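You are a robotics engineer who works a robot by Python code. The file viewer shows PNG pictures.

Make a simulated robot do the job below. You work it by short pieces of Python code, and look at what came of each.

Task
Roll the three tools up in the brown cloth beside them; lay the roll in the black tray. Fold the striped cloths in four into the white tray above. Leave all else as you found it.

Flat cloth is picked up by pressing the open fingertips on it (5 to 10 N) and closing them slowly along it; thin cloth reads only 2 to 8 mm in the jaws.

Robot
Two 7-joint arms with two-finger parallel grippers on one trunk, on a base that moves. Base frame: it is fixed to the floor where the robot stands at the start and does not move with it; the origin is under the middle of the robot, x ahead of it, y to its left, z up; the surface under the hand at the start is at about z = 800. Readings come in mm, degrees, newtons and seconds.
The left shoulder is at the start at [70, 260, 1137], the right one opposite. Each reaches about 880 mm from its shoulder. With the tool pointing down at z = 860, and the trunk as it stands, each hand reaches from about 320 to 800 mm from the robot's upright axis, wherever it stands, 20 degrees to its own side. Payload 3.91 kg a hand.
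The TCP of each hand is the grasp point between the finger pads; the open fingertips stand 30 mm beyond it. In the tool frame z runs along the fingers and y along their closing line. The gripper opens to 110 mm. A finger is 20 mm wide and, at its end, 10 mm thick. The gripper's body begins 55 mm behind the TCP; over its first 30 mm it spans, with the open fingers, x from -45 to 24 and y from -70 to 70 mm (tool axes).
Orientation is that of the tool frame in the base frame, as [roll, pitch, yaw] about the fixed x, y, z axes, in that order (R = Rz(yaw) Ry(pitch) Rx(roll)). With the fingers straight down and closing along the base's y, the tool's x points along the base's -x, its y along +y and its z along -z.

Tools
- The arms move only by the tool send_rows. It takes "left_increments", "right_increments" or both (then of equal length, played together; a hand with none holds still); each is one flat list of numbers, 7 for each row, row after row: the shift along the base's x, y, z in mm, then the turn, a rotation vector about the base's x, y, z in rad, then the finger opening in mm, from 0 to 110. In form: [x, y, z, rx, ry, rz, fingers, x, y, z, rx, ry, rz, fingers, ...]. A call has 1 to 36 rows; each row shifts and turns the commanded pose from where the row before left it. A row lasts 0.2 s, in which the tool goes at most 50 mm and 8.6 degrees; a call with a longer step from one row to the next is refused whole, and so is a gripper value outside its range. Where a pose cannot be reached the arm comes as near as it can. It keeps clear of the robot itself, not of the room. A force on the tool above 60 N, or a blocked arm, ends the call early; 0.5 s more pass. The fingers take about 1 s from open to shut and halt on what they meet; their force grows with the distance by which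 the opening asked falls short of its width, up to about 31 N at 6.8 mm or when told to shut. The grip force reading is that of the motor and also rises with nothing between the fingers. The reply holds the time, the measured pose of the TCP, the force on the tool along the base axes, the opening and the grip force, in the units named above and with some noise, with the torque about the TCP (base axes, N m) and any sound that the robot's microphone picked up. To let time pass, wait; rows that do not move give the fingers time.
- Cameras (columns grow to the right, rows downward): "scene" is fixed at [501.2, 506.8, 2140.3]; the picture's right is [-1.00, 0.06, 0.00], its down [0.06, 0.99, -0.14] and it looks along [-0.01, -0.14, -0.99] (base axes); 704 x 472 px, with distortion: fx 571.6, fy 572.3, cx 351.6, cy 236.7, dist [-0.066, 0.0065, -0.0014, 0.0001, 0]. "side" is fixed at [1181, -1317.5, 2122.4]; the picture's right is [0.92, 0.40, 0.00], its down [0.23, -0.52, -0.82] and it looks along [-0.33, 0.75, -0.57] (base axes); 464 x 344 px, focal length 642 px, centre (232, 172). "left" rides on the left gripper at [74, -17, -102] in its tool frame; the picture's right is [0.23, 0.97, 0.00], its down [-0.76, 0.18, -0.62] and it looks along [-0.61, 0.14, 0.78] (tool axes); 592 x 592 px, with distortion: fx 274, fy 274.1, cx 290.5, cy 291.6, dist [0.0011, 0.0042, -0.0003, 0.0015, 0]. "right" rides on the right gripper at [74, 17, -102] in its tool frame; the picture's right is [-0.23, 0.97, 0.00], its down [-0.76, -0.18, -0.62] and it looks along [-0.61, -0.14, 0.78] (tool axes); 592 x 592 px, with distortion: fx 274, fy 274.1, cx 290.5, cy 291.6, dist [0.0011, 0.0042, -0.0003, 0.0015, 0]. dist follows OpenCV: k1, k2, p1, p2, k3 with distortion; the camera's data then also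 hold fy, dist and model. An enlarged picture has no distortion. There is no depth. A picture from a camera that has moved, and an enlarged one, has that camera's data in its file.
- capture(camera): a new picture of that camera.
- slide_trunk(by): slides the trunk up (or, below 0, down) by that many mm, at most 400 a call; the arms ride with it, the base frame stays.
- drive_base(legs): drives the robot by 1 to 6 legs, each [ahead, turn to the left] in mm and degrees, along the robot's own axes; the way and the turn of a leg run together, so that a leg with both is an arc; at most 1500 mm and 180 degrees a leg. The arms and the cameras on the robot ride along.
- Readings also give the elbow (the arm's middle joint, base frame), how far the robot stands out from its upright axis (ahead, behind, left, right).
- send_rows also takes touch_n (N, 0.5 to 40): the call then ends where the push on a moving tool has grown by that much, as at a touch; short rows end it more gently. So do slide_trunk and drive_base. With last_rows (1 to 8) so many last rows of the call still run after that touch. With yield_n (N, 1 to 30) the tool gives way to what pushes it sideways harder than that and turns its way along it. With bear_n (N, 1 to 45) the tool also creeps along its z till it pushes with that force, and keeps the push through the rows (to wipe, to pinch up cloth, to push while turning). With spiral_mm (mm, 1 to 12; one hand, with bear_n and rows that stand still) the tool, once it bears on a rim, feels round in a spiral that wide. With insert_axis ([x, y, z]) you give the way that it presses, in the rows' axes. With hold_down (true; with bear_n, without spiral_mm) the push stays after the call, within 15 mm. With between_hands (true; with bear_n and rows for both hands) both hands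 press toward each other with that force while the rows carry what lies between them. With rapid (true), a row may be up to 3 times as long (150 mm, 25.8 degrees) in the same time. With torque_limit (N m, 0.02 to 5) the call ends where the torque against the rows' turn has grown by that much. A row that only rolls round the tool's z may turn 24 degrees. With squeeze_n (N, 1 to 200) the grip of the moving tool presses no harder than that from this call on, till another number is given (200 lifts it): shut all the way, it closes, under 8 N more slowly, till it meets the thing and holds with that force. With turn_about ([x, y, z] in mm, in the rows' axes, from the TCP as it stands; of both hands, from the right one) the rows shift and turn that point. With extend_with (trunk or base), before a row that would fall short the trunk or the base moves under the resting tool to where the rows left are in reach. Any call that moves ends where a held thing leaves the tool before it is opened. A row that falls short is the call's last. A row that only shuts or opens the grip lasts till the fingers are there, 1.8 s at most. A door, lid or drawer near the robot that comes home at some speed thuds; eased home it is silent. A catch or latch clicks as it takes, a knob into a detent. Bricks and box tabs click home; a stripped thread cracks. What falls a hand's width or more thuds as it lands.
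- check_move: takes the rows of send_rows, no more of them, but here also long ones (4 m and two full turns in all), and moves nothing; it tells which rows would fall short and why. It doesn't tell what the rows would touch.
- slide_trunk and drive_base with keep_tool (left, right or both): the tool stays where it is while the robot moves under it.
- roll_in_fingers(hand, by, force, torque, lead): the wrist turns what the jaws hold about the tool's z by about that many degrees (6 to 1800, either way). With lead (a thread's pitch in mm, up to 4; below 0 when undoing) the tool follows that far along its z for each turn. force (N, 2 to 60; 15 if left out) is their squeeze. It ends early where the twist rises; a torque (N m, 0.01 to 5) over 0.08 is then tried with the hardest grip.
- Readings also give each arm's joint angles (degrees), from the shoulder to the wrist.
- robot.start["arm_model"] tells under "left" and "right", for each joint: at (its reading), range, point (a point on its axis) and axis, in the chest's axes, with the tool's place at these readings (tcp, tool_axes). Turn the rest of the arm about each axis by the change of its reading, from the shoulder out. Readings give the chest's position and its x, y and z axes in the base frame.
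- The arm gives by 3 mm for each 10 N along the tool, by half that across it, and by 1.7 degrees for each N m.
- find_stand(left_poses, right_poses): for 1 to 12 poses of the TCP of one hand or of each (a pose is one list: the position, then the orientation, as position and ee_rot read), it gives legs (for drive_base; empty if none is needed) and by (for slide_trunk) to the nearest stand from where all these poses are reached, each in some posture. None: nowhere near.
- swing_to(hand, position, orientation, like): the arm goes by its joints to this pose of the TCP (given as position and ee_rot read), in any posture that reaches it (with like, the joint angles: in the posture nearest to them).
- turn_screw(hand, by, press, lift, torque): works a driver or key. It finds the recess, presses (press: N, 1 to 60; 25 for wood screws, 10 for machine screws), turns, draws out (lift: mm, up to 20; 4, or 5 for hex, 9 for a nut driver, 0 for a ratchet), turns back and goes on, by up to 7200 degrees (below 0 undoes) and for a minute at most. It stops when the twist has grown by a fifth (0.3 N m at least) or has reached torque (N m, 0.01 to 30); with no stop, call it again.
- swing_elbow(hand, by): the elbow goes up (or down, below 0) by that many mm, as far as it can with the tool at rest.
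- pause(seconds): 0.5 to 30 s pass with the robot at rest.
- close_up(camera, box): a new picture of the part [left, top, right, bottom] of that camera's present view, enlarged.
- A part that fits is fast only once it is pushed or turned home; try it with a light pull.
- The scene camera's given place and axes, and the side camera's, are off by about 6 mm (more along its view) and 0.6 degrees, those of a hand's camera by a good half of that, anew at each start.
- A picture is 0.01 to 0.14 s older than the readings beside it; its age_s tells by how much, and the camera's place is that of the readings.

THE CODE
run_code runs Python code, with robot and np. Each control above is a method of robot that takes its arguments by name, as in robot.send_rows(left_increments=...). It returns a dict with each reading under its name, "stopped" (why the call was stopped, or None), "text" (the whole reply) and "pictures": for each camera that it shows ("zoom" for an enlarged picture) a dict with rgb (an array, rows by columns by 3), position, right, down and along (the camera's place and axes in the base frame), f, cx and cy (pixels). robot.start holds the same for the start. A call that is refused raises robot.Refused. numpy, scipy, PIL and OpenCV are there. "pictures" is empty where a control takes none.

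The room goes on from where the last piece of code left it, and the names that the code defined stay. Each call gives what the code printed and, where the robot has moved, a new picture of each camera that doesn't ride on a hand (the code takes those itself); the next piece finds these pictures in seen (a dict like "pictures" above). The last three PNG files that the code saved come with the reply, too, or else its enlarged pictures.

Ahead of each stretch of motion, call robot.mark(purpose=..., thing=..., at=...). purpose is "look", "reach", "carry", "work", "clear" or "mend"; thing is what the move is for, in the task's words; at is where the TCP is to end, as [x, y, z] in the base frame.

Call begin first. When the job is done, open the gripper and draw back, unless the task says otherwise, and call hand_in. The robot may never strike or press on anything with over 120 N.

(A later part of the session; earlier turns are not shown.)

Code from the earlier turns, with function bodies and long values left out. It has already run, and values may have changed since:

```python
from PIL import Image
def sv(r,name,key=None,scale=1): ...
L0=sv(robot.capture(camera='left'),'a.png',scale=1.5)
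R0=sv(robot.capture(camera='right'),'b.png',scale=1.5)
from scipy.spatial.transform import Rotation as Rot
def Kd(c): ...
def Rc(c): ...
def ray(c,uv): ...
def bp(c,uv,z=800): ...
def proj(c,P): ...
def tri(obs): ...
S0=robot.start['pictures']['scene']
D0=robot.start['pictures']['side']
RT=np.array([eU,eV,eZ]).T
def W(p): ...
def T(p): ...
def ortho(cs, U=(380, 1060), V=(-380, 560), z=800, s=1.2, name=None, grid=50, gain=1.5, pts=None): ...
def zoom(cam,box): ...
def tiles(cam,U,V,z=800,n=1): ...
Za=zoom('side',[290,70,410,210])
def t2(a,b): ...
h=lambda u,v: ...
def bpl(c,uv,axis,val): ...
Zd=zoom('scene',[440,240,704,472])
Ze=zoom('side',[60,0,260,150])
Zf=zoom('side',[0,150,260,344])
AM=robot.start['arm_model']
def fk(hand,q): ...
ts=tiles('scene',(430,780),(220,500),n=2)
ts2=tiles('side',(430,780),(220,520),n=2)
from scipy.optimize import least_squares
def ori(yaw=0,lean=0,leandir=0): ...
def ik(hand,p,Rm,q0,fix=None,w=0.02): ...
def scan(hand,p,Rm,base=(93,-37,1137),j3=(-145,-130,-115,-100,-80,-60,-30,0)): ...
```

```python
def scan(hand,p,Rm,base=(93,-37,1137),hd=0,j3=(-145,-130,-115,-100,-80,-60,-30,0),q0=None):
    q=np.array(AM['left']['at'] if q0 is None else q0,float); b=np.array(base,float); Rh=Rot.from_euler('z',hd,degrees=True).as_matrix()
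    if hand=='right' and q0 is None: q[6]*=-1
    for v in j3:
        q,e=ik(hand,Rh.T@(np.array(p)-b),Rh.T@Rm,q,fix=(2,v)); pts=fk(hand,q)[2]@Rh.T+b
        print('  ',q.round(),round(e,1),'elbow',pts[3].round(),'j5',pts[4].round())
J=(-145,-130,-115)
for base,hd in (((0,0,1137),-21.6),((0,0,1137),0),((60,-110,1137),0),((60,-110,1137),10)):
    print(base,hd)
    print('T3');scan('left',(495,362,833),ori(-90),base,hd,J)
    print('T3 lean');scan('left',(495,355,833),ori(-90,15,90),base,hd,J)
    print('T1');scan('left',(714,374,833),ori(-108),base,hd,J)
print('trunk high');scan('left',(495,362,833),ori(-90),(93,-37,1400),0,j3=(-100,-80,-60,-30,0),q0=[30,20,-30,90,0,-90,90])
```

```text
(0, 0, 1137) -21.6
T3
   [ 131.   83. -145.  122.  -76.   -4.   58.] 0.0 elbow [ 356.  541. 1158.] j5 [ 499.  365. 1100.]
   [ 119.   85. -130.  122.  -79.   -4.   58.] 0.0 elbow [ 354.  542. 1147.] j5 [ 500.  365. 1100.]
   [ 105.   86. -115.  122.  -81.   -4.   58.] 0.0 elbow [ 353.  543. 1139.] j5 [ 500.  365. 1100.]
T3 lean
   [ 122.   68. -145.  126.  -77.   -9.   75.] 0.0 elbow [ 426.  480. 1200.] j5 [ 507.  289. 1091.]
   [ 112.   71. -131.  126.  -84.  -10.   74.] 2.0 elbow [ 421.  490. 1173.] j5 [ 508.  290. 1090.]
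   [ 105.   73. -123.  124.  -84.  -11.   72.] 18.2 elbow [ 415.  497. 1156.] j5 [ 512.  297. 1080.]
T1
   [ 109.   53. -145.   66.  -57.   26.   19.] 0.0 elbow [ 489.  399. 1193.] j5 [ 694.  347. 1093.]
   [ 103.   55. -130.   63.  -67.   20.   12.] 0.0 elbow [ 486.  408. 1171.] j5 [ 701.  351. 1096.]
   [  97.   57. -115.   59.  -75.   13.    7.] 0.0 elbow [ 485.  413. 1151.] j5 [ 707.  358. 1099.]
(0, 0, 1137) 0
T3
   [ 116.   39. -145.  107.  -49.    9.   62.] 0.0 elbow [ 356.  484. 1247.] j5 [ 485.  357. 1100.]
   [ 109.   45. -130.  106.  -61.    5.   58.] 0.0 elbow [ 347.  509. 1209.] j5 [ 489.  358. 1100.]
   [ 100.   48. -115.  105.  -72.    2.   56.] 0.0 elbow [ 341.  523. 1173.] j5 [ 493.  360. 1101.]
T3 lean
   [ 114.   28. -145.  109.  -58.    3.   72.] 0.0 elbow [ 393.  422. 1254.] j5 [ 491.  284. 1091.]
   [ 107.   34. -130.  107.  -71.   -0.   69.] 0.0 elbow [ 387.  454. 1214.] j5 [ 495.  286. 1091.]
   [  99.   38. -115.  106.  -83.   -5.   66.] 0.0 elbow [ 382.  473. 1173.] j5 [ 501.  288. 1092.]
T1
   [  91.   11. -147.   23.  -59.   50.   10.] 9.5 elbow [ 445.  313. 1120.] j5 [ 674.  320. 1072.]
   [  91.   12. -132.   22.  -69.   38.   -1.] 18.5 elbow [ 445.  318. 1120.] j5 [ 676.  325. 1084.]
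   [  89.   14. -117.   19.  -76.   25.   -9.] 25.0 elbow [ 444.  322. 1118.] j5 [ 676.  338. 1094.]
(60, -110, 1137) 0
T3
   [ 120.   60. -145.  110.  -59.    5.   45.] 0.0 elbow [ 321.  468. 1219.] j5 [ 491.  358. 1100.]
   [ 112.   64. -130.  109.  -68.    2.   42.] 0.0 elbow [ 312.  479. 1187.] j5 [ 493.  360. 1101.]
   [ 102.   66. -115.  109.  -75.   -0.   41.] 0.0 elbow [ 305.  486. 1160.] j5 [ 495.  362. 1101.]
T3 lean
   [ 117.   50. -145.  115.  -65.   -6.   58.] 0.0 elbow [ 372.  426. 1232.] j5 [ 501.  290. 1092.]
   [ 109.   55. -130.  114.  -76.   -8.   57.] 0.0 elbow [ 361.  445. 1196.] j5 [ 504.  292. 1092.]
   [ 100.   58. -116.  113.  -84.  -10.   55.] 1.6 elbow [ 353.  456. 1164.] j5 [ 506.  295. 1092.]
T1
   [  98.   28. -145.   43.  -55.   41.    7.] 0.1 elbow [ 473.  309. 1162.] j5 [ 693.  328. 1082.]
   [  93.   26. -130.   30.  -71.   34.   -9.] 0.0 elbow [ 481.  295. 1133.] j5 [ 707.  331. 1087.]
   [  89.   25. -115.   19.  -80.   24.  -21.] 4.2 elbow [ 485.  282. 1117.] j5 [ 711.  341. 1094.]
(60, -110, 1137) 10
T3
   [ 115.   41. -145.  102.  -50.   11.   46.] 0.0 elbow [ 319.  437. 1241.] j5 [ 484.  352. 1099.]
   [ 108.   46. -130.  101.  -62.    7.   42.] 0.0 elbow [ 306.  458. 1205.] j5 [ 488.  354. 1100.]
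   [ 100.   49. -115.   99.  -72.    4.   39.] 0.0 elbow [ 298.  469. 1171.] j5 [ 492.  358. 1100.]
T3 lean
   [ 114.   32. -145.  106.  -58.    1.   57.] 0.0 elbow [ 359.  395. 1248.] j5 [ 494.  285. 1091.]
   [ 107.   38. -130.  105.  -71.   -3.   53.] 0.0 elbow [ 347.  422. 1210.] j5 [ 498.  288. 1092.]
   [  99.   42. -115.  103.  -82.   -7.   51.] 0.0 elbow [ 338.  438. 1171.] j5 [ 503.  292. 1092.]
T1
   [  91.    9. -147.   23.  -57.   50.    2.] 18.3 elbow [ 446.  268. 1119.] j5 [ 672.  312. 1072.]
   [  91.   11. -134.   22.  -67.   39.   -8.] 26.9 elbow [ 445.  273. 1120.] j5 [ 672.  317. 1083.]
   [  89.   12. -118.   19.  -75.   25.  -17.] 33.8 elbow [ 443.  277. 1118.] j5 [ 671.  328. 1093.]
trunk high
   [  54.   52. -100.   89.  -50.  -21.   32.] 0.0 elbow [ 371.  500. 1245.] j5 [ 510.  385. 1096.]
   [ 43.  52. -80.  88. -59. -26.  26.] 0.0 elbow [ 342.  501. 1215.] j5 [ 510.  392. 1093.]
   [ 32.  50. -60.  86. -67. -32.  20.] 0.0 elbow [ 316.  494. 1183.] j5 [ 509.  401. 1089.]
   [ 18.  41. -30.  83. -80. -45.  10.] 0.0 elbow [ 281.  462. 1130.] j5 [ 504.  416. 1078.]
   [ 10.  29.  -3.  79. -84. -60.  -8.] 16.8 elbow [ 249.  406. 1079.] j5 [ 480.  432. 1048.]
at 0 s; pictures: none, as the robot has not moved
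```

```python
J=(-140,-120,-100)
for base,hd in (((93,-37,1137),0),((95,-100,1137),0),((95,-100,1250),0)):
    print(base,hd)
    print('T3 lean30');scan('left',(495,355,828),ori(-90,30,90),base,hd,J)
    print('T1');scan('left',(714,374,828),ori(-108,20,72),base,hd,J)
    print('green');scan('left',(640,340,850),ori(-90,20,60),base,hd,J)
    print('purple');scan('left',(850,350,850),ori(0,35,20),base,hd,J)
    print('blacktray');scan('left',(880,85,850),ori(-90,35,0),base,hd,J)
    print('whitetray');scan('left',(940,130,1200),ori(0,50,0),(base[0],base[1],1400),hd,J)
    print('nearedge L');scan('left',(470,150,830),ori(0,0,0),base,hd,J)
    print('nearedge R');scan('right',(470,-10,830),ori(0,0,0),base,hd,J)
    print('faredge R');scan('right',(750,-10,830),ori(0,0,0),base,hd,J)
```

```text
04.] j5 [ 680.  283. 1077.]
   [  97.   32. -120.   73.  -75.   -5.   24.] 0.0 elbow [ 499.  398. 1164.] j5 [ 690.  292. 1081.]
   [  89.   34. -102.   70.  -84.  -15.   18.] 3.2 elbow [ 493.  411. 1127.] j5 [ 697.  305. 1082.]
green
   [ 113.   32. -140.  104.  -62.   -5.   67.] 0.0 elbow [ 479.  404. 1245.] j5 [ 601.  263. 1103.]
   [ 103.   38. -120.  102.  -77.  -11.   62.] 0.0 elbow [ 472.  436. 1193.] j5 [ 608.  268. 1104.]
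   [  96.   42. -107.  100.  -84.  -16.   59.] 9.6 elbow [ 464.  453. 1158.] j5 [ 612.  280. 1103.]
purple
   [ 102.   24. -140.   64.  -37.   -4.  138.] 0.0 elbow [ 513.  362. 1185.] j5 [ 709.  301. 1072.]
   [  95.   29. -120.   62.  -47.  -12.  125.] 0.0 elbow [ 506.  385. 1152.] j5 [ 714.  310. 1075.]
   [  88.   32. -100.   59.  -55.  -21.  114.] 0.0 elbow [ 499.  398. 1117.] j5 [ 717.  323. 1076.]
blacktray
   [  98.   -2. -140.   51.  -36.    4.   68.] 0.0 elbow [ 540.  191. 1165.] j5 [ 722.   83. 1066.]
   [  92.    2. -120.   47.  -46.   -5.   52.] 0.0 elbow [ 542.  211. 1138.] j5 [ 731.   89. 1072.]
   [  87.    5. -100.   44.  -53.  -17.   37.] 0.0 elbow [ 541.  223. 1110.] j5 [ 740.  103. 1074.]
whitetray
   [ 102.    3. -140.   50.  -29.   -4.  153.] 0.0 elbow [ 538.  224. 1456.] j5 [ 738.  132. 1375.]
   [  97.    8. -120.   47.  -37.  -11.  136.] 0.0 elbow [ 541.  246. 1430.] j5 [ 743.  141. 1380.]
   [  91.   10. -100.   46.  -42.  -21.  120.] 0.0 elbow [ 541.  260. 1401.] j5 [ 748.  154. 1379.]
nearedge L
   [ 110.   28. -137.  128.  -44.   -4.  172.] 62.8 elbow [ 492.  385. 1235.] j5 [ 509.  208. 1083.]
   [  99.   34. -117.  125.  -63.   -3.  172.] 59.2 elbow [ 490.  411. 1175.] j5 [ 517.  198. 1083.]
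   [ 87.  36. -98. 124. -79.  -4. 172.] 56.2 elbow [ 487.  420. 1114.] j5 [ 522.  190. 1082.]
nearedge R
   [ 123.  -23. -139.  112.  -23.   10. -143.] 0.7 elbow [ 462. -131. 1302.] j5 [ 460.  -19. 1096.]
   [ 108.  -11. -120.  111.  -53.    5. -151.] 0.0 elbow [ 516. -197. 1234.] j5 [ 464.  -14. 1097.]
   [  91.   -6. -100.  108.  -80.   -2. -157.] 0.0 elbow [ 536. -230. 1139.] j5 [ 473.   -9. 1097.]
faredge R
   [ 106.  -18. -147.   60.  -33.   37. -172.] 50.1 elbow [ 512. -166. 1207.] j5 [ 655.  -26. 1086.]
   [ 106.  -18. -147.   60.  -33.   37. -172.] 50.1 elbow [ 512. -166. 1207.] j5 [ 655.  -26. 1086.]
   [ 106.  -16. -143.   63.  -36.   33. -172.] 61.5 elbow [ 514. -174. 1212.] j5 [ 648.  -26. 1090.]
(95, -100, 1137) 0
T3 lean30
   [ 108.   42. -140.  124.  -81.  -15.   80.] 0.0 elbow [ 454.  396. 1208.] j5 [ 515.  226. 1059.]
   [ 105.   45. -133.  123.  -84.  -15.   76.] 12.3 elbow [ 443.  413. 1190.] j5 [ 520.  234. 1060.]
   [ 103.   49. -129.  120.  -84.  -17.   72.] 30.7 elbow [ 430.  429. 1176.] j5 [ 524.  250. 1058.]
T1
   [ 104.   32. -140.   73.  -60.    5.   23.] 0.0 elbow [ 490.  346. 1196.] j5 [ 682.  282. 1077.]
   [  97.   37. -120.   69.  -73.   -5.   15.] 0.0 elbow [ 482.  367. 1160.] j5 [ 689.  293. 1081.]
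   [  89.   40. -100.   65.  -83.  -16.    9.] 0.0 elbow [ 476.  377. 1124.] j5 [ 695.  306. 1084.]
green
   [ 113.   40. -140.  101.  -62.   -7.   56.] 0.0 elbow [ 452.  389. 1234.] j5 [ 602.  266. 1104.]
   [ 103.   46. -120.   99.  -76.  -13.   52.] 0.0 elbow [ 442.  415. 1186.] j5 [ 608.  271. 1105.]
   [  94.   49. -104.   97.  -84.  -18.   48.] 6.3 elbow [ 433.  428. 1148.] j5 [ 611.  282. 1104.]
purple
   [ 101.   30. -140.   61.  -35.   -1.  131.] 0.0 elbow [ 501.  332. 1177.] j5 [ 707.  299. 1070.]
   [  94.   34. -120.   58.  -44.   -9.  118.] 0.0 elbow [ 492.  352. 1147.] j5 [ 710.  307. 1073.]
   [  87.   37. -100.   56.  -51.  -17.  106.] 0.0 elbow [ 485.  362. 1116.] j5 [ 712.  319. 1074.]
blacktray
   [ 100.    6. -140.   57.  -33.    2.   64.] 0.0 elbow [ 542.  182. 1176.] j5 [ 725.   84. 1068.]
   [  94.   11. -120.   54.  -44.   -7.   49.] 0.0 elbow [ 542.  205. 1146.] j5 [ 732.   91. 1073.]
   [  87.   14. -100.   51.  -52.  -17.   35.] 0.0 elbow [ 539.  219. 1112.] j5 [ 739.  103. 1074.]
whitetray
   [ 103.   11. -140.   55.  -25.   -5.  149.] 0.0 elbow [ 536.  211. 1463.] j5 [ 739.  133. 1376.]
   [  98.   15. -120.   52.  -34.  -11.  133.] 0.0 elbow [ 535.  235. 1434.] j5 [ 743.  141. 1379.]
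   [  91.   18. -100.   51.  -40.  -19.  118.] 0.0 elbow [ 534.  249. 1402.] j5 [ 746.  153. 1378.]
nearedge L
   [ 113.   35. -140.  132.  -47.   -6.  172.] 32.4 elbow [ 470.  360. 1241.] j5 [ 495.  182. 1091.]
   [ 101.   42. -120.  131.  -65.   -6.  172.] 31.9 elbow [ 462.  392. 1182.] j5 [ 498.  180. 1090.]
   [  89.   45. -100.  130.  -80.   -6.  172.] 31.3 elbow [ 455.  405. 1124.] j5 [ 501.  178. 1090.]
nearedge R
   [ 116.  -23. -130.  103.  -34.   14. -146.] 13.5 elbow [ 477. -191. 1270.] j5 [ 464.  -36. 1095.]
   [ 109.  -20. -120.  100.  -51.   11. -150.] 0.0 elbow [ 497. -203. 1233.] j5 [ 457.  -18. 1096.]
   [  91.  -15. -100.   96.  -80.    0. -159.] 0.0 elbow [ 523. -234. 1139.] j5 [ 470.  -10. 1098.]
faredge R
   [ 103.  -23. -147.   52.  -33.   41. -172.] 53.0 elbow [ 504. -197. 1189.] j5 [ 651.  -50. 1082.]
   [ 103.  -23. -147.   52.  -33.   41. -172.] 53.0 elbow [ 504. -197. 1189.] j5 [ 651.  -50. 1082.]
   [ 104.  -22. -142.   55.  -38.   36. -172.] 65.4 elbow [ 504. -200. 1194.] j5 [ 640.  -42. 1088.]
(95, -100, 1250) 0
T3 lean30
   [  91.   38. -140.  111.  -72.  -25.   76.] 0.0 elbow [ 474.  379. 1231.] j5 [ 527.  232. 1057.]
   [  82.   45. -122.  109.  -84.  -29.   72.] 4.0 elbow [ 446.  409. 1193.] j5 [ 532.  240. 1057.]
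   [  76.   50. -112.  106.  -84.  -32.   63.] 26.0 elbow [ 418.  432. 1174.] j5 [ 534.  268. 1054.]
T1
   [  90.   29. -140.   62.  -51.    3.   23.] 0.0 elbow [ 506.  325. 1225.] j5 [ 684.  284. 1078.]
   [  83.   33. -120.   58.  -62.   -7.   12.] 0.0 elbow [ 492.  345. 1196.] j5 [ 691.  295. 1082.]
   [  76.   35. -100.   54.  -70.  -19.    2.] 0.0 elbow [ 480.  355. 1167.] j5 [ 694.  310. 1084.]
green
   [  98.   38. -140.   92.  -53.  -14.   54.] 0.0 elbow [ 477.  376. 1268.] j5 [ 609.  271. 1105.]
   [  88.   44. -120.   90.  -65.  -20.   47.] 0.0 elbow [ 456.  403. 1226.] j5 [ 614.  279. 1106.]
   [  78.   47. -100.   88.  -75.  -27.   42.] 0.0 elbow [ 439.  415. 1185.] j5 [ 618.  288. 1105.]
purple
   [  86.   26. -140.   47.  -26.   -1.  130.] 0.0 elbow [ 511.  306. 1199.] j5 [ 706.  298. 1070.]
   [  81.   29. -120.   45.  -33.   -7.  115.] 0.0 elbow [ 501.  321. 1179.] j5 [ 709.  306. 1073.]
   [  75.   31. -100.   43.  -39.  -15.  100.] 0.0 elbow [ 491.  331. 1156.] j5 [ 709.  317. 1073.]
blacktray
   [  84.    3. -140.   42.  -27.    1.   59.] 0.0 elbow [ 539.  159. 1189.] j5 [ 726.   84. 1069.]
   [  80.    6. -120.   39.  -35.   -7.   42.] 0.0 elbow [ 535.  175. 1169.] j5 [ 732.   92. 1072.]
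   [  75.    8. -100.   37.  -40.  -16.   25.] 0.0 elbow [ 529.  185. 1147.] j5 [ 736.  104. 1072.]
whitetray
   [ 103.   11. -140.   55.  -25.   -5.  149.] 0.0 elbow [ 536.  211. 1463.] j5 [ 739.  133. 1376.]
   [  98.   15. -120.   52.  -34.  -11.  133.] 0.0 elbow [ 535.  235. 1434.] j5 [ 743.  141. 1379.]
   [  91.   18. -100.   51.  -40.  -19.  118.] 0.0 elbow [ 534.  249. 1402.] j5 [ 746.  153. 1378.]
nearedge L
   [  94.   30. -139.  123.  -45.  -20.  172.] 8.1 elbow [ 504.  331. 1252.] j5 [ 499.  161. 1091.]
   [  84.   36. -120.  123.  -63.  -22.  172.] 2.4 elbow [ 482.  363. 1200.] j5 [ 500.  156. 1091.]
   [  71.   40. -100.  122.  -79.  -24.  171.] 0.0 elbow [ 457.  378. 1145.] j5 [ 501.  155. 1091.]
nearedge R
   [  95.  -23. -133.   92.  -44.    3. -155.] 10.6 elbow [ 505. -191. 1257.] j5 [ 472.  -25. 1096.]
   [  86.  -19. -120.   88.  -61.   -3. -162.] 0.0 elbow [ 511. -210. 1211.] j5 [ 474.   -9. 1097.]
   [  72.  -14. -100.   83.  -83.  -17. -172.] 0.0 elbow [ 504. -238. 1132.] j5 [ 493.   -7. 1094.]
faredge R
   [  91.  -23. -147.   49.  -34.   29. -172.] 78.4 elbow [ 507. -197. 1231.] j5 [ 638.  -51. 1104.]
   [  91.  -23. -147.   49.  -34.   29. -172.] 78.4 elbow [ 507. -197. 1231.] j5 [ 638.  -51. 1104.]
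   [  91.  -23. -147.   49.  -34.   29. -172.] 78.4 elbow [ 507. -197. 1231.] j5 [ 638.  -51. 1104.]
at 0 s; pictures: none, as the robot has not moved
```

```python
ortho([L0],U=(430,860),V=(-150,400),s=2,z=802,name='a.png',grid=20,gain=1.1);
ortho([R0],U=(400,830),V=(-380,170),s=2,z=802,name='b.png',grid=20,gain=1.1);
# door frame edges as vertical lines
def vline(o1,o2):
    A=[];b=[]
    for c,uv in (o1,o2):
        v=T(ray(c,uv))[:2]; n=np.array([-v[1],v[0]]); A.append(n); b.append(n@T(c['position'])[:2])
    return np.linalg.solve(A,b).round()
print(vline((Zd,(704,400)),(Ze,h(611,60))),vline((Zd,(704,430)),(Ze,h(626,60))),vline((Zd,(665,474)),(Ze,h(683,60))))
```

```text
[403. 524.] [414. 530.] [460. 515.]
at 0 s; pictures: a.png, b.png
```

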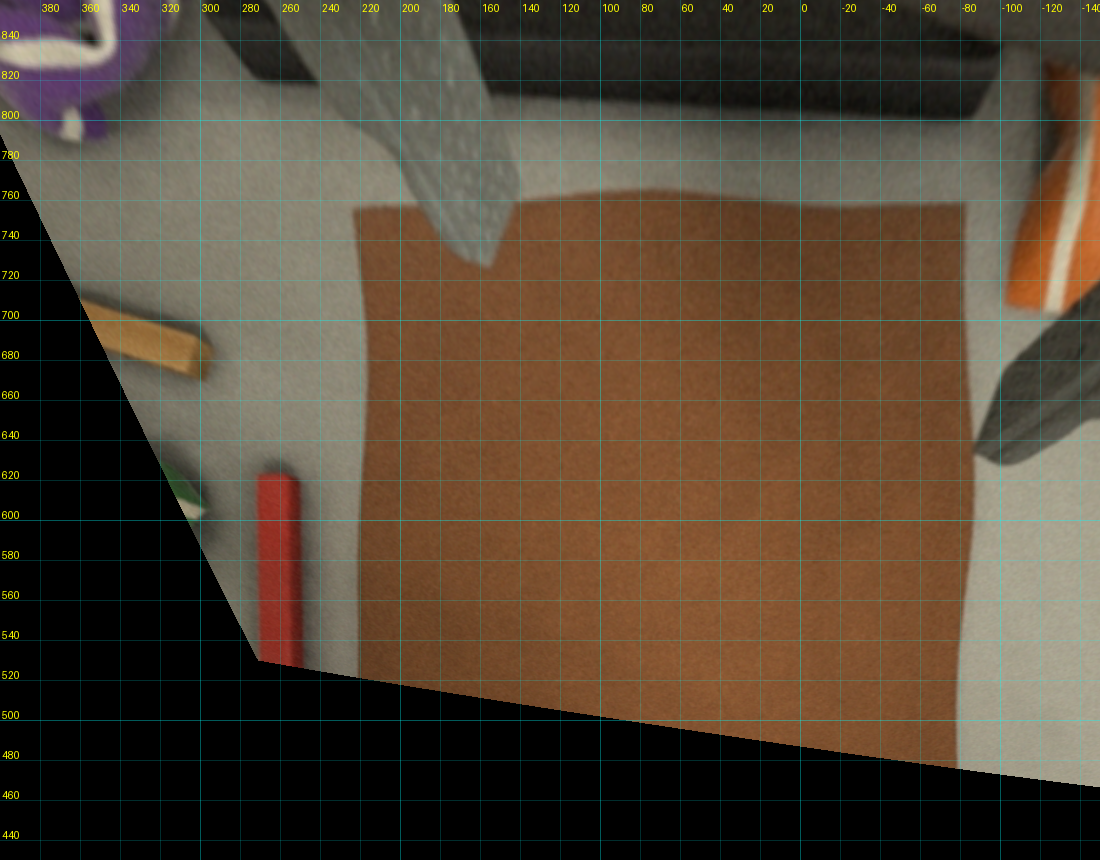

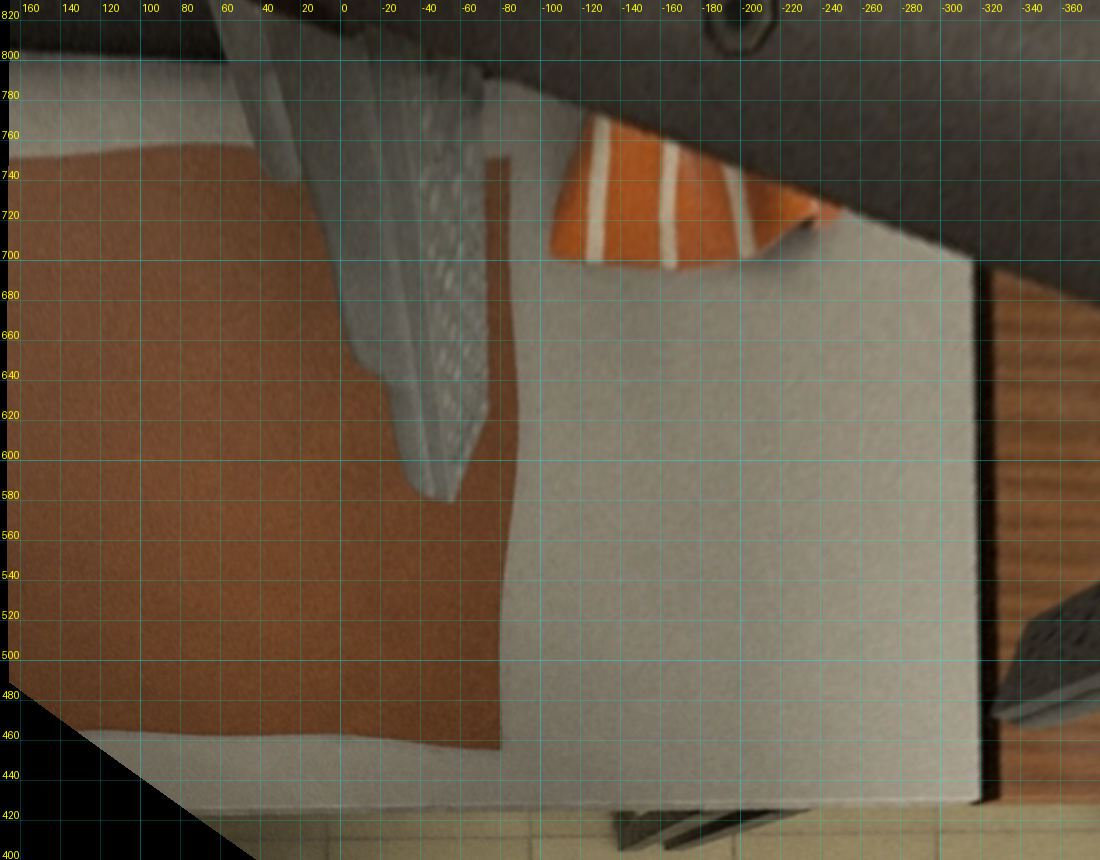

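```python
from scipy.interpolate import PchipInterpolator
from scipy.spatial.transform import Slerp
OFF={'scene':W([-6,0,0]),'side':W([-5,-9,0])}
def fixc(c,cam):
    c=dict(c); c['position']=np.array(c['position'],float)+OFF.get(cam,0); return c
def zoom(cam,box): return fixc(robot.close_up(camera=cam,box=[int(b) for b in box])['pictures']['zoom'],cam)
def cap(cam):
    r=robot.capture(camera=cam); return fixc(r['pictures'][cam],cam)
ST=dict(robot.start); GAP={'left':110.,'right':110.}
def upd(r):
    for k,v in r.items():
        if k not in('pictures','text'): ST[k]=v
    return r
def pose(hand):
    Rm=RT.T@Rot.from_euler('xyz',ST[hand+'_ee_rot'],degrees=True).as_matrix()
    return T(ST[hand+'_position'])+30*Rm[:,2],Rm      # fingertip middle, table frame
def show(hands=('left','right')):
    for hd in hands:
        p,Rm=pose(hd)
        print(hd,'tip',p.round(1),'z',Rm[:,2].round(2),'x',Rm[:,0].round(2),'gap',ST[hd+'_finger_gap'],'grip',ST[hd+'_grip_force'],'F',T(ST[hd+'_wrist_force']).round(1),'elbow',T(ST[hd+'_elbow']).round(),'q',np.round(ST[hd+'_joint angles']))
    print('stopped',ST.get('stopped'),'t',ST.get('clock'))
def plan(wps,v=35,w=7,n=None,ease=True,start=None):
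    """wps: hand -> list of (tip, R, gap); None keeps the former value. Returns hand -> sampled poses."""
    K={}
    for hd,l in wps.items():
        p,Rm=pose(hd); cur=(p,Rm,GAP[hd]) if start is None else start[hd]; k=[cur]
        for a in l:
            cur=tuple(cur[i] if a[i] is None else (np.array(a[i],float) if i<2 else float(a[i])) for i in range(3)); k.append(cur)
        K[hd]=k
    m=len(next(iter(K.values())))
    cost=[max([max(np.linalg.norm((k[i+1][0]-30*k[i+1][1][:,2])-(k[i][0]-30*k[i][1][:,2]))/v,np.degrees(Rot.from_matrix(k[i+1][1]@k[i][1].T).magnitude())/w,0.3) for k in K.values()]) for i in range(m-1)]
    s=np.r_[0,np.cumsum(cost)]
    N=n or int(np.ceil(s[-1]+(1.5 if ease else 0)))
    while True:
        wt=np.ones(N)
        if ease and N>=3: wt[0]=wt[-1]=.4
        if ease and N>=6: wt[1]=wt[-2]=.8
        ss=np.minimum(np.r_[0,np.cumsum(wt)]/wt.sum()*s[-1],s[-1]); out={}; ok=True
        for hd,k in K.items():
            P=PchipInterpolator(s,np.array([a[0] for a in k]))(ss); Rs=Slerp(s,Rot.from_matrix([a[1] for a in k]))(ss).as_matrix(); G=np.interp(ss,s,[a[2] for a in k])
            out[hd]=(P,Rs,G); tcp=P-30*Rs[:,:,2]
            if np.linalg.norm(np.diff(tcp,axis=0),axis=1).max()>49 or max(np.degrees(Rot.from_matrix(Rs[i+1]@Rs[i].T).magnitude()) for i in range(N))>8.4: ok=False
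        if ok: return out
        N+=1
def rows(pl):
    out={}
    for hd,(P,Rs,G) in pl.items():
        tcp=P-30*Rs[:,:,2]
        out[hd+'_increments']=np.array([list(W(tcp[i+1]-tcp[i]))+list(W(Rot.from_matrix(Rs[i+1]@Rs[i].T).as_rotvec()))+[float(np.clip(G[i+1],0,110))] for i in range(len(P)-1)])
    return out
def send(rw,**kw):
    N=len(next(iter(rw.values()))); parts=int(np.ceil(N/36)); per=int(np.ceil(N/parts))
    for i in range(0,N,per):
        r=upd(robot.send_rows(**{k:[float(x) for x in np.array(v)[i:i+per].ravel()] for k,v in rw.items()},**kw))
        for k,v in rw.items(): GAP[k.split('_')[0]]=float(np.array(v)[i:i+per][-1,6])
        if r['stopped']: print('STOP:',r['stopped']); break
    return r
def chest():
    return T(ST['chest position']),RT.T@np.array(ST['chest axes']).T
def boxd(p,lo,hi): return np.linalg.norm(np.maximum(np.maximum(np.array(lo)-p,p-np.array(hi)),0))
ENV={'shelf':((796,-297,1135),(1010,259,1156)),'wtray':((808,-269,1156),(1002,230,1182)),'wallL':((-900,537,0),(1100,900,2500)),'frame':((395,514,0),(470,900,2500)),'handle':((215,462,1005),(360,540,1045)),'wallB':((1004,-2000,0),(1500,900,2500))}
def spheres(hand,q,ch=None):
    c,Rh=ch or chest(); P,Rr,pts,ax=fk(hand,q); pts=pts@Rh.T+c; P=Rh@P+c; Rr=Rh@Rr; ax=ax@Rh.T
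    S=[('elbow',pts[3]+s*25*ax[3],66) for s in(-1,1)]+[('j5',pts[4]+s*22*ax[4],54) for s in(-1,1)]+[('j6',pts[5]+s*18*ax[5],50) for s in(-1,1)]
    S+=[('fore',pts[3]+(pts[4]-pts[3])*t,50) for t in(.3,.5,.7)]+[('upper',pts[1]+(pts[3]-pts[1])*t,58) for t in(.3,.5,.7)]
    S+=[('cam',P+Rr@np.array([78,-17 if hand=='left' else 17,-106]),26),('wrist',P+Rr@np.array([0,0,-125]),48)]
    S+=[('body',P+Rr@np.array([x,y,z]),12) for x in(-35,14) for y in(-60,0,60) for z in(-66,-100)]
    return S
def predict(pl,ch=None,q0=None,verbose=True):
    c,Rh=ch or chest(); res={}; traj={}
    for hd,(P,Rs,G) in pl.items():
        q=np.array(ST[hd+'_joint angles'] if q0 is None else q0[hd],float); worst={}; emax=0; traj[hd]=[]
        for i in range(1,len(P)):
            q,e=ik(hd,Rh.T@(P[i]-30*Rs[i][:,2]-c),Rh.T@Rs[i],q,w=0.05); emax=max(emax,e); S=spheres(hd,q,(c,Rh)); traj[hd].append(S)
            for nm,p,r in S:
                for en,(lo,hi) in ENV.items():
                    d=boxd(p,lo,hi)-r
                    if d<worst.get(en,(60,))[0]: worst[en]=(round(d),nm,i)
        res[hd]=q
        if verbose: print(hd,'rows',len(P)-1,'ik err',round(emax,1),'q',q.round(),'elbow',(Rh@fk(hd,q)[2][3]+c).round(),worst)
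    if len(traj)==2 and verbose:
        print(' arm-arm',min((round(np.linalg.norm(a[1]-b[1])-a[2]-b[2]),a[0],b[0],i) for i,(A,B) in enumerate(zip(traj['left'],traj['right'])) for a in A for b in B))
    return res
def check(pl):
    rw=rows(pl); r=robot.check_move(**{k:[float(x) for x in v[:36].ravel()] for k,v in rw.items()}); print(r['text'][:600])
def mark(purpose,thing,p): robot.mark(purpose=purpose,thing=thing,at=[float(x) for x in W(np.array(p,float)+[0,0,30])])
def run(pl,**kw): return send(rows(pl),**kw)
robot.mark(purpose='reach',thing='the three tools',at=[float(x) for x in W([643,180,993])])
r=upd(robot.drive_base(legs=[[0,-20],[120,0],[0,41.6]]))
print(r['text']); show(); print(chest())
```

```text
clock: 4.4
left_position: [524.0, 409.9, 993.2]
left_ee_rot: [180.0, 0.0, -157.6]
left_wrist_force: [-0.2, -0.1, -0.2]
left_wrist_torque: [0.01, -0.03, 0.0]
left_finger_gap: 110.0
left_grip_force: 0.0
left_joint angles: [121.6, 28.4, -121.6, 95.8, -71.9, 25.8, 153.8]
left_elbow: [297.0, 486.0, 1304.0]
right_position: [511.9, 176.2, 1055.6]
right_ee_rot: [-180.0, -0.1, -157.6]
right_wrist_force: [0.3, 0.2, -0.2]
right_wrist_torque: [-0.02, 0.05, -0.02]
right_finger_gap: 110.0
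right_grip_force: 0.0
right_joint angles: [143.4, -13.0, -130.2, 96.1, -29.3, 46.3, -154.0]
right_elbow: [448.0, -66.0, 1417.0]
trunk travel left (down, up): [-647.0, 293.0]
robot x, y, heading: [112.0, -41.1, 22.2]
stands out: [600.0, 280.0, 500.0, 330.0]
chest position: [111.1, -41.1, 1137.3]
chest axes: [[0.9247, 0.3806, -0.0004], [-0.3806, 0.9247, 0.0004], [0.0005, -0.0002, 1.0]]
left tip [638.1 188.2 963.2] z [-0.  0. -1.] x [-1.   -0.01  0.  ] gap 110.0 grip 0.0 F [-0.2 -0.  -0.2] elbow [ 455.  343. 1304.] q [ 122.   28. -122.   96.  -72.   26.  154.]
right tip [ 540.8  -24.6 1025.6] z [-0. -0. -1.] x [-1.   -0.01  0.  ] gap 110.0 grip 0.0 F [ 0.4  0.1 -0.2] elbow [ 392. -226. 1417.] q [ 143.  -13. -130.   96.  -29.   46. -154.]
stopped None t 4.4
(array([  88.16824847,  -79.11245137, 1137.3       ]), array([[ 9.99872521e-01, -1.34681567e-02,  3.91263332e-04],
       [ 1.34681567e-02,  9.99872521e-01, -3.70017574e-04],
       [-4.00000000e-04,  4.00000000e-04,  1.00000000e+00]]))
at 4 s; pictures: scene, side
```

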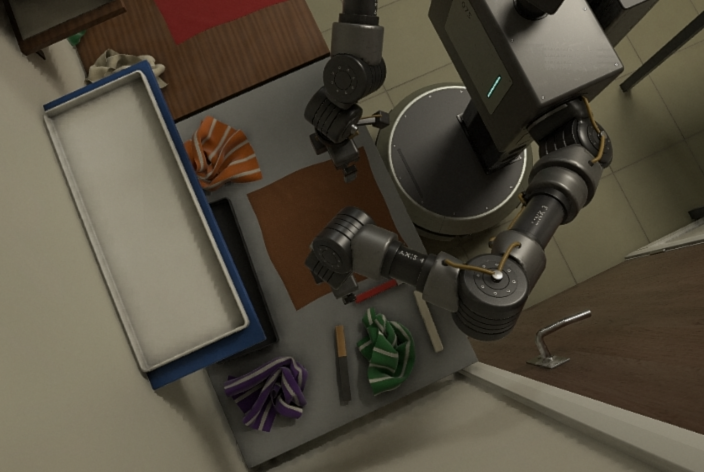

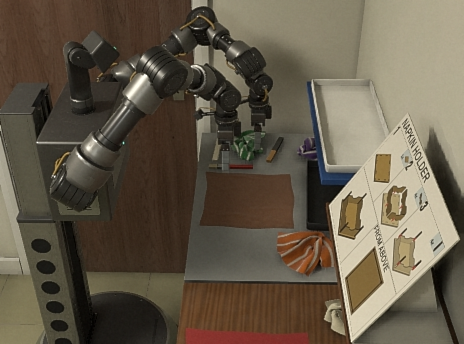

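```python
pl=plan({'left':[((548,256,850),ori(0),44)],'right':[((600,-190,930),ori(80),32)]})
q=predict(pl); check(pl)
st={'left':((548,256,802),ori(0),16)}
for name,l in (('T2 carry',[((560,240,850),ori(-10),None),((640,71,830),ori(-90),None)]),
               ('T1',[((660,150,880),ori(-95),None),((700,350,870),ori(-108,10,72),None),((708,374,802),ori(-108,15,72),None)]),
               ('T1 carry',[((700,350,870),None,None),((670,71,830),ori(-90,15,90),None)]),
               ('T3',[((620,130,880),None,None),((490,310,860),ori(-85,20,90),None),((487,335,802),ori(-85.5,22,94.5),None)])):
    p2=plan({'left':l},start=st); print(name); q['left']=predict(p2,q0=q)['left']; st={'left':tuple(a[-1] for a in p2['left'])}
```

```text
left rows 13 ik err 0.0 q [ 114.   45. -126.  117.  -66.    7.  158.] elbow [ 421.  433. 1238.] {'frame': (5, 'elbow', 13), 'wallL': (28, 'elbow', 13)}
right rows 13 ik err 253.2 q [ 113.  -12. -115.  144.  -84.  -19. -172.] elbow [ 499. -226. 1269.] {}
 arm-arm (85, 'j5', 'j6', 0)
right hand would fall short: row 5, 6, 7, 8, 9, 10, 11, 12, 13 (row 5: joint 3, 7 at its end (1 is at the shoulder); short by 18.0 mm and 7.0 degrees; another posture of the arm reaches the last pose; with extend_with the robot looks for a place from which the rows are in reach)
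T2 carry
left rows 15 ik err 0.0 q [ 109.   12. -128.   93.  -55.   17.   79.] elbow [ 515.  241. 1242.] {'wallL': (33, 'elbow', 1), 'frame': (10, 'elbow', 1)}
T1
left rows 12 ik err 0.0 q [ 107.   28. -147.   75.  -53.   14.   28.] elbow [ 487.  348. 1215.] {}
T1 carry
left rows 12 ik err 0.0 q [ 106.   -1. -130.   76.  -69.   21.   73.] elbow [ 523.  154. 1223.] {}
T3
left rows 13 ik err 0.0 q [ 111.   37. -140.  125.  -72.   -8.   85.] elbow [ 454.  397. 1228.] {'frame': (35, 'elbow', 12), 'wallL': (58, 'elbow', 12)}
at 4 s; pictures: scene, side
```

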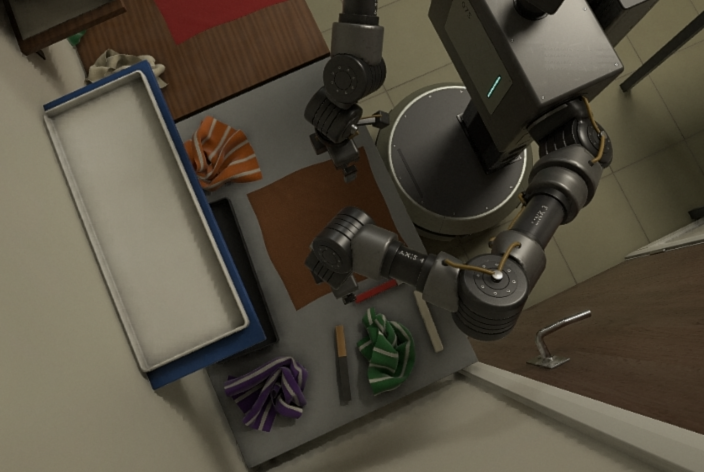

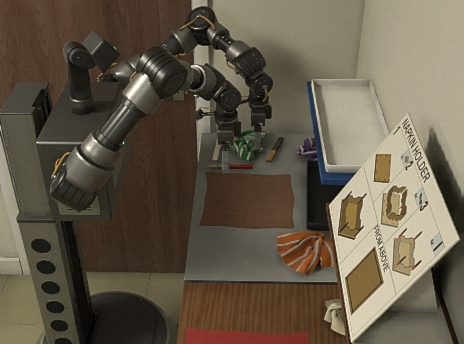

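```python
pl=plan({'left':[((552,256,848),ori(0,12,180),44)],'right':[((620,-170,940),ori(-90),32)]})
q=predict(pl); check(pl)
mark('reach','the brush (one of the three tools)',(552,256,802))
r=run(pl); show()
L=cap('left'); Image.fromarray(L['rgb']).save('a.png')
ortho([L],U=(440,680),V=(160,380),s=3.5,z=811,name='b.png',grid=20,gain=1.2);
```

```text
left rows 15 ik err 0.0 q [ 112.   38. -128.  104.  -69.   21.  151.] elbow [ 448.  402. 1236.] {'frame': (34, 'elbow', 15), 'wallL': (57, 'elbow', 15)}
right rows 15 ik err 0.0 q [ 127.    4. -134.   99.  -45.   31.  -87.] elbow [ 476. -341. 1350.] {}
 arm-arm (83, 'j5', 'j6', 0)
every row is in reach
left tip [551.6 256.4 848.1] z [-0.21  0.   -0.98] x [-0.98  0.    0.21] gap 43.0 grip 0.1 F [-0.1 -0.1  0. ] elbow [ 448.  402. 1236.] q [ 112.   39. -128.  105.  -69.   21.  151.]
right tip [ 619.9 -169.6  939.9] z [ 0. -0. -1.] x [0. 1. 0.] gap 31.0 grip 0.1 F [ 0.2 -0.1  0. ] elbow [ 483. -353. 1337.] q [ 125.    6. -129.   98.  -52.   30.  -90.]
stopped None t 8.2
at 8 s; pictures: scene, side, a.png, b.png
```

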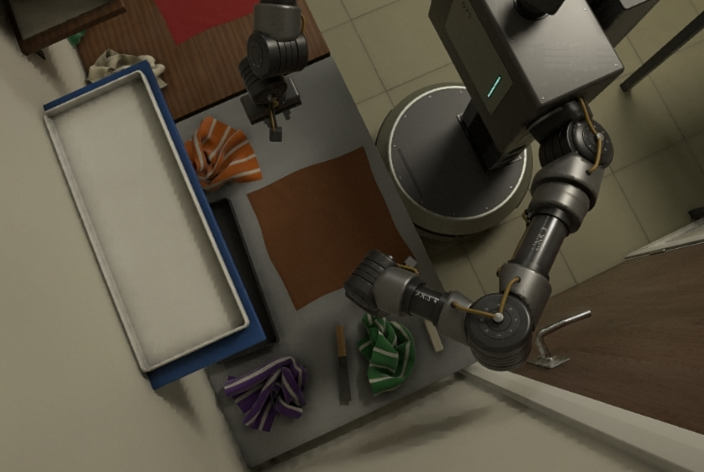

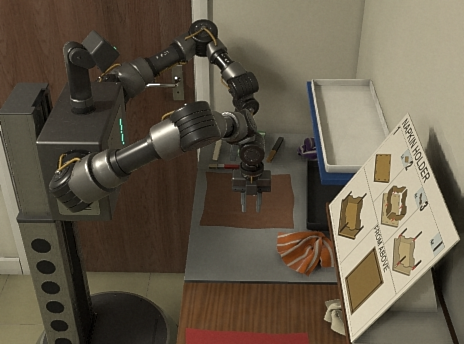

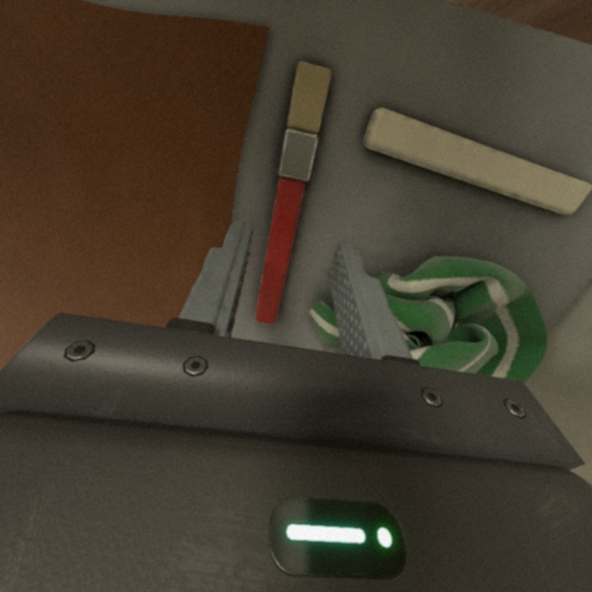

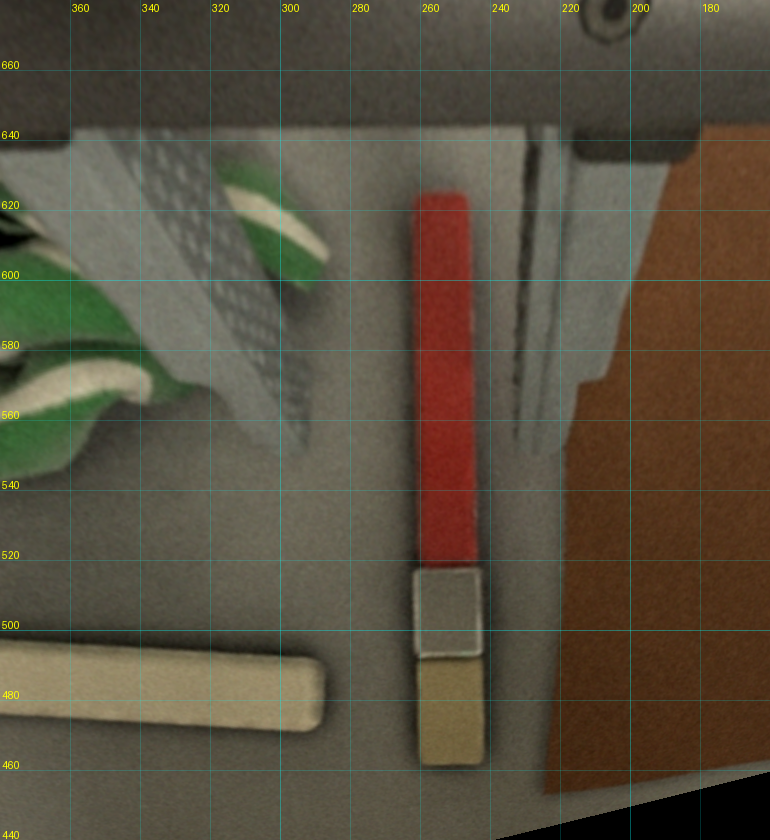

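```python
r=run(plan({'left':[((548,253,812),ori(1,12,181),36)]},v=25))
def down(hands,d=20,n=3,step=2.5,back=None):
    k=int(np.ceil(d/step)); rw={hd+'_increments':[[0,0,-step,0,0,0,GAP[hd]]]*k+([[0,0,back,0,0,0,GAP[hd]]] if back else []) for hd in hands}
    kw=dict(touch_n=n)
    if back: kw['last_rows']=1
    r=send(rw,**kw); return r
r=down(['left'],d=18,n=3); show(['left']); print(r['text'][:300])
```

```text
STOP: stopped in row 6 (left hand): the force on the tool changed by as much as was asked; the commanded pose now lies on the row's line, as far along as the tool got
left tip [548.5 252.7 802. ] z [-0.21 -0.   -0.98] x [-0.98 -0.02  0.21] gap 35.6 grip 0.1 F [-0.1 -0.2  0.9] elbow [ 458.  401. 1204.] q [ 106.   38. -127.  103.  -66.   17.  152.]
stopped stopped in row 6 (left hand): the force on the tool changed by as much as was asked; the commanded pose now lies on the row's line, as far along as the tool got t 10.9
clock: 10.9
left_position: [422.8, 439.3, 831.3]
left_ee_rot: [180.0, -12.1, -157.3]
left_wrist_force: [0.0, -0.2, 0.9]
left_wrist_torque: [0.0, 0.02, 0.0]
left_finger_gap: 35.6
left_grip_force: 0.1
left_joint angles: [105.7, 38.2, -127.4, 103.2, -66.4, 16.7, 151.7]
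left_elbow: [278.0, 541.0, 1204.0
at 11 s; pictures: scene, side
```

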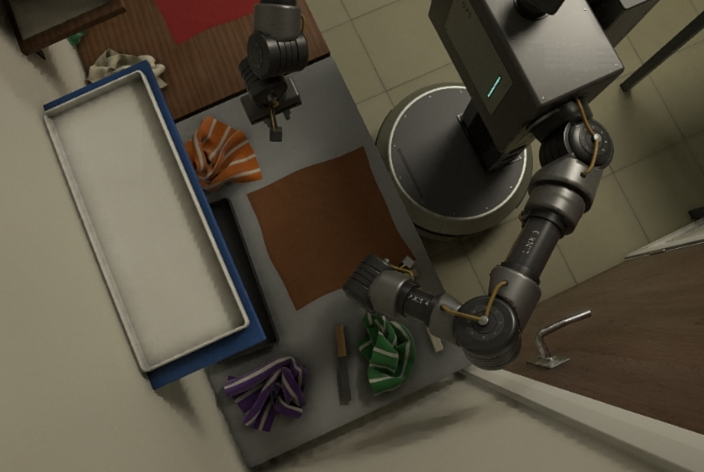

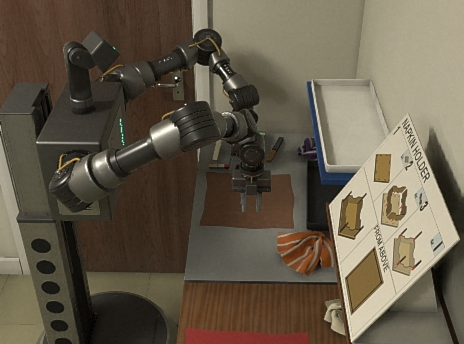

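```python
def grip(hands,g,dz=0,**kw):
    rw={hd+'_increments':[[0,0,0,0,0,0,g]] for hd in hands}
    if dz: rw={hd+'_increments':[[0,0,dz,0,0,0,GAP[hd]],[0,0,0,0,0,0,g]] for hd in hands}
    return send(rw,**kw)
grip(['left'],0,dz=1.5,squeeze_n=22); show(['left'])
if 10<ST['left_finger_gap']<22:
    pl=plan({'left':[((552,248,840),ori(-2,12,178),None),((600,150,855),ori(-50,12,130),None),((632,66,822),ori(-90,12,90),None),((632,66,811),None,None)]})
    predict(pl); mark('carry','the brush (one of the three tools)',(632,66,805)); run(pl); show(['left'])
    L=cap('left'); Image.fromarray(L['rgb']).save('a.png')
```

```text
left tip [548.3 253.  803.4] z [-0.21 -0.   -0.98] x [-0.98 -0.02  0.21] gap 15.2 grip 19.6 F [ 0.1 -0.4  0.7] elbow [ 457.  401. 1205.] q [ 106.   38. -127.  103.  -66.   17.  152.]
stopped None t 12.2
left rows 16 ik err 0.0 q [ 108.    1. -132.   89.  -61.   18.   83.] elbow [ 521.  171. 1234.] {'frame': (36, 'elbow', 1), 'wallL': (59, 'elbow', 1)}
left tip [632.1  66.  810.8] z [-0.    0.2  -0.98] x [-0.    0.98  0.2 ] gap 15.2 grip 20.1 F [-0.2 -0.2 -0.1] elbow [ 524.  180. 1224.] q [ 106.    3. -129.   88.  -65.   16.   82.]
stopped None t 15.9
at 16 s; pictures: scene, side, a.png
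```

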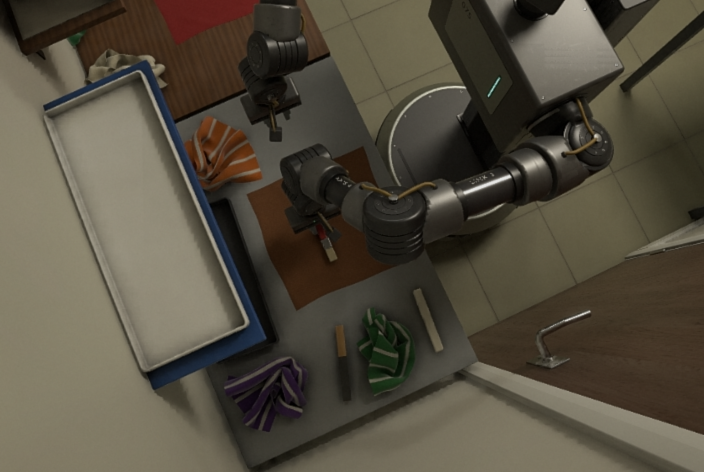

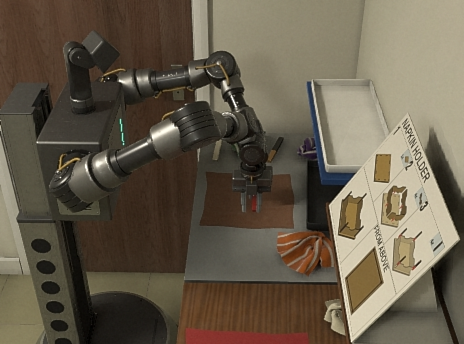

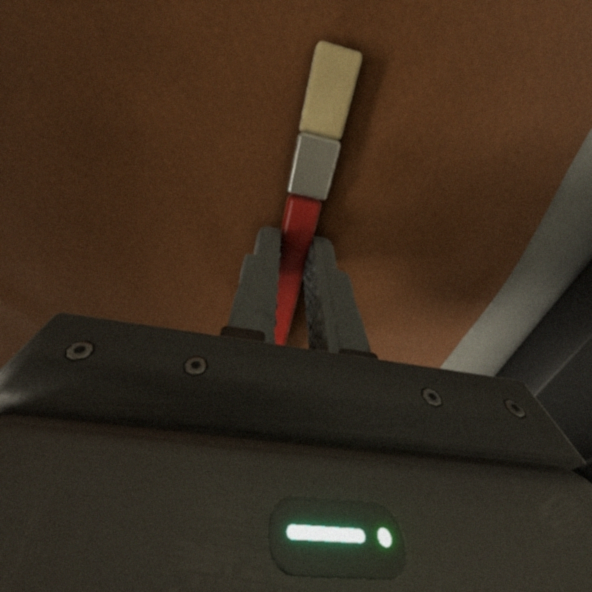

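```python
down(['left'],d=8,n=2,step=2); show(['left'])
mark('clear','the brush (one of the three tools)',(632,66,840))
grip(['left'],26)
pl=plan({'left':[((634,70,840),None,30),((680,230,880),ori(-98,12,82),36),((708,372,850),ori(-108.3,12,71.7),38)]})
predict(pl); mark('reach','the file (one of the three tools)',(708,374,803)); run(pl); show(['left'])
L=cap('left'); Image.fromarray(L['rgb']).save('a.png')
ortho([L],U=(620,800),V=(260,480),s=3.5,z=813,name='b.png',grid=20,gain=1.4);
```

```text
STOP: stopped in row 4 (left hand): the force on the tool changed by as much as was asked; the commanded pose now lies on the row's line, as far along as the tool got
left tip [632.1  65.8 804.5] z [-0.    0.21 -0.98] x [-0.    0.98  0.21] gap 15.2 grip 19.6 F [-0.7 -0.4  1.3] elbow [ 525.  178. 1219.] q [ 105.    2. -129.   88.  -65.   15.   82.]
stopped stopped in row 4 (left hand): the force on the tool changed by as much as was asked; the commanded pose now lies on the row's line, as far along as the tool got t 17.6
left rows 12 ik err 0.0 q [ 113.   29. -147.   75.  -56.   19.   26.] elbow [ 475.  354. 1246.] {}
left tip [707.4 372.4 850.3] z [ 0.07  0.2  -0.98] x [0.31 0.93 0.21] gap 36.4 grip 0.1 F [-0.  -0.3  0.3] elbow [ 471.  376. 1216.] q [ 107.   34. -130.   72.  -69.   11.   18.]
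stopped None t 21.2
at 21 s; pictures: scene, side, a.png, b.png
```

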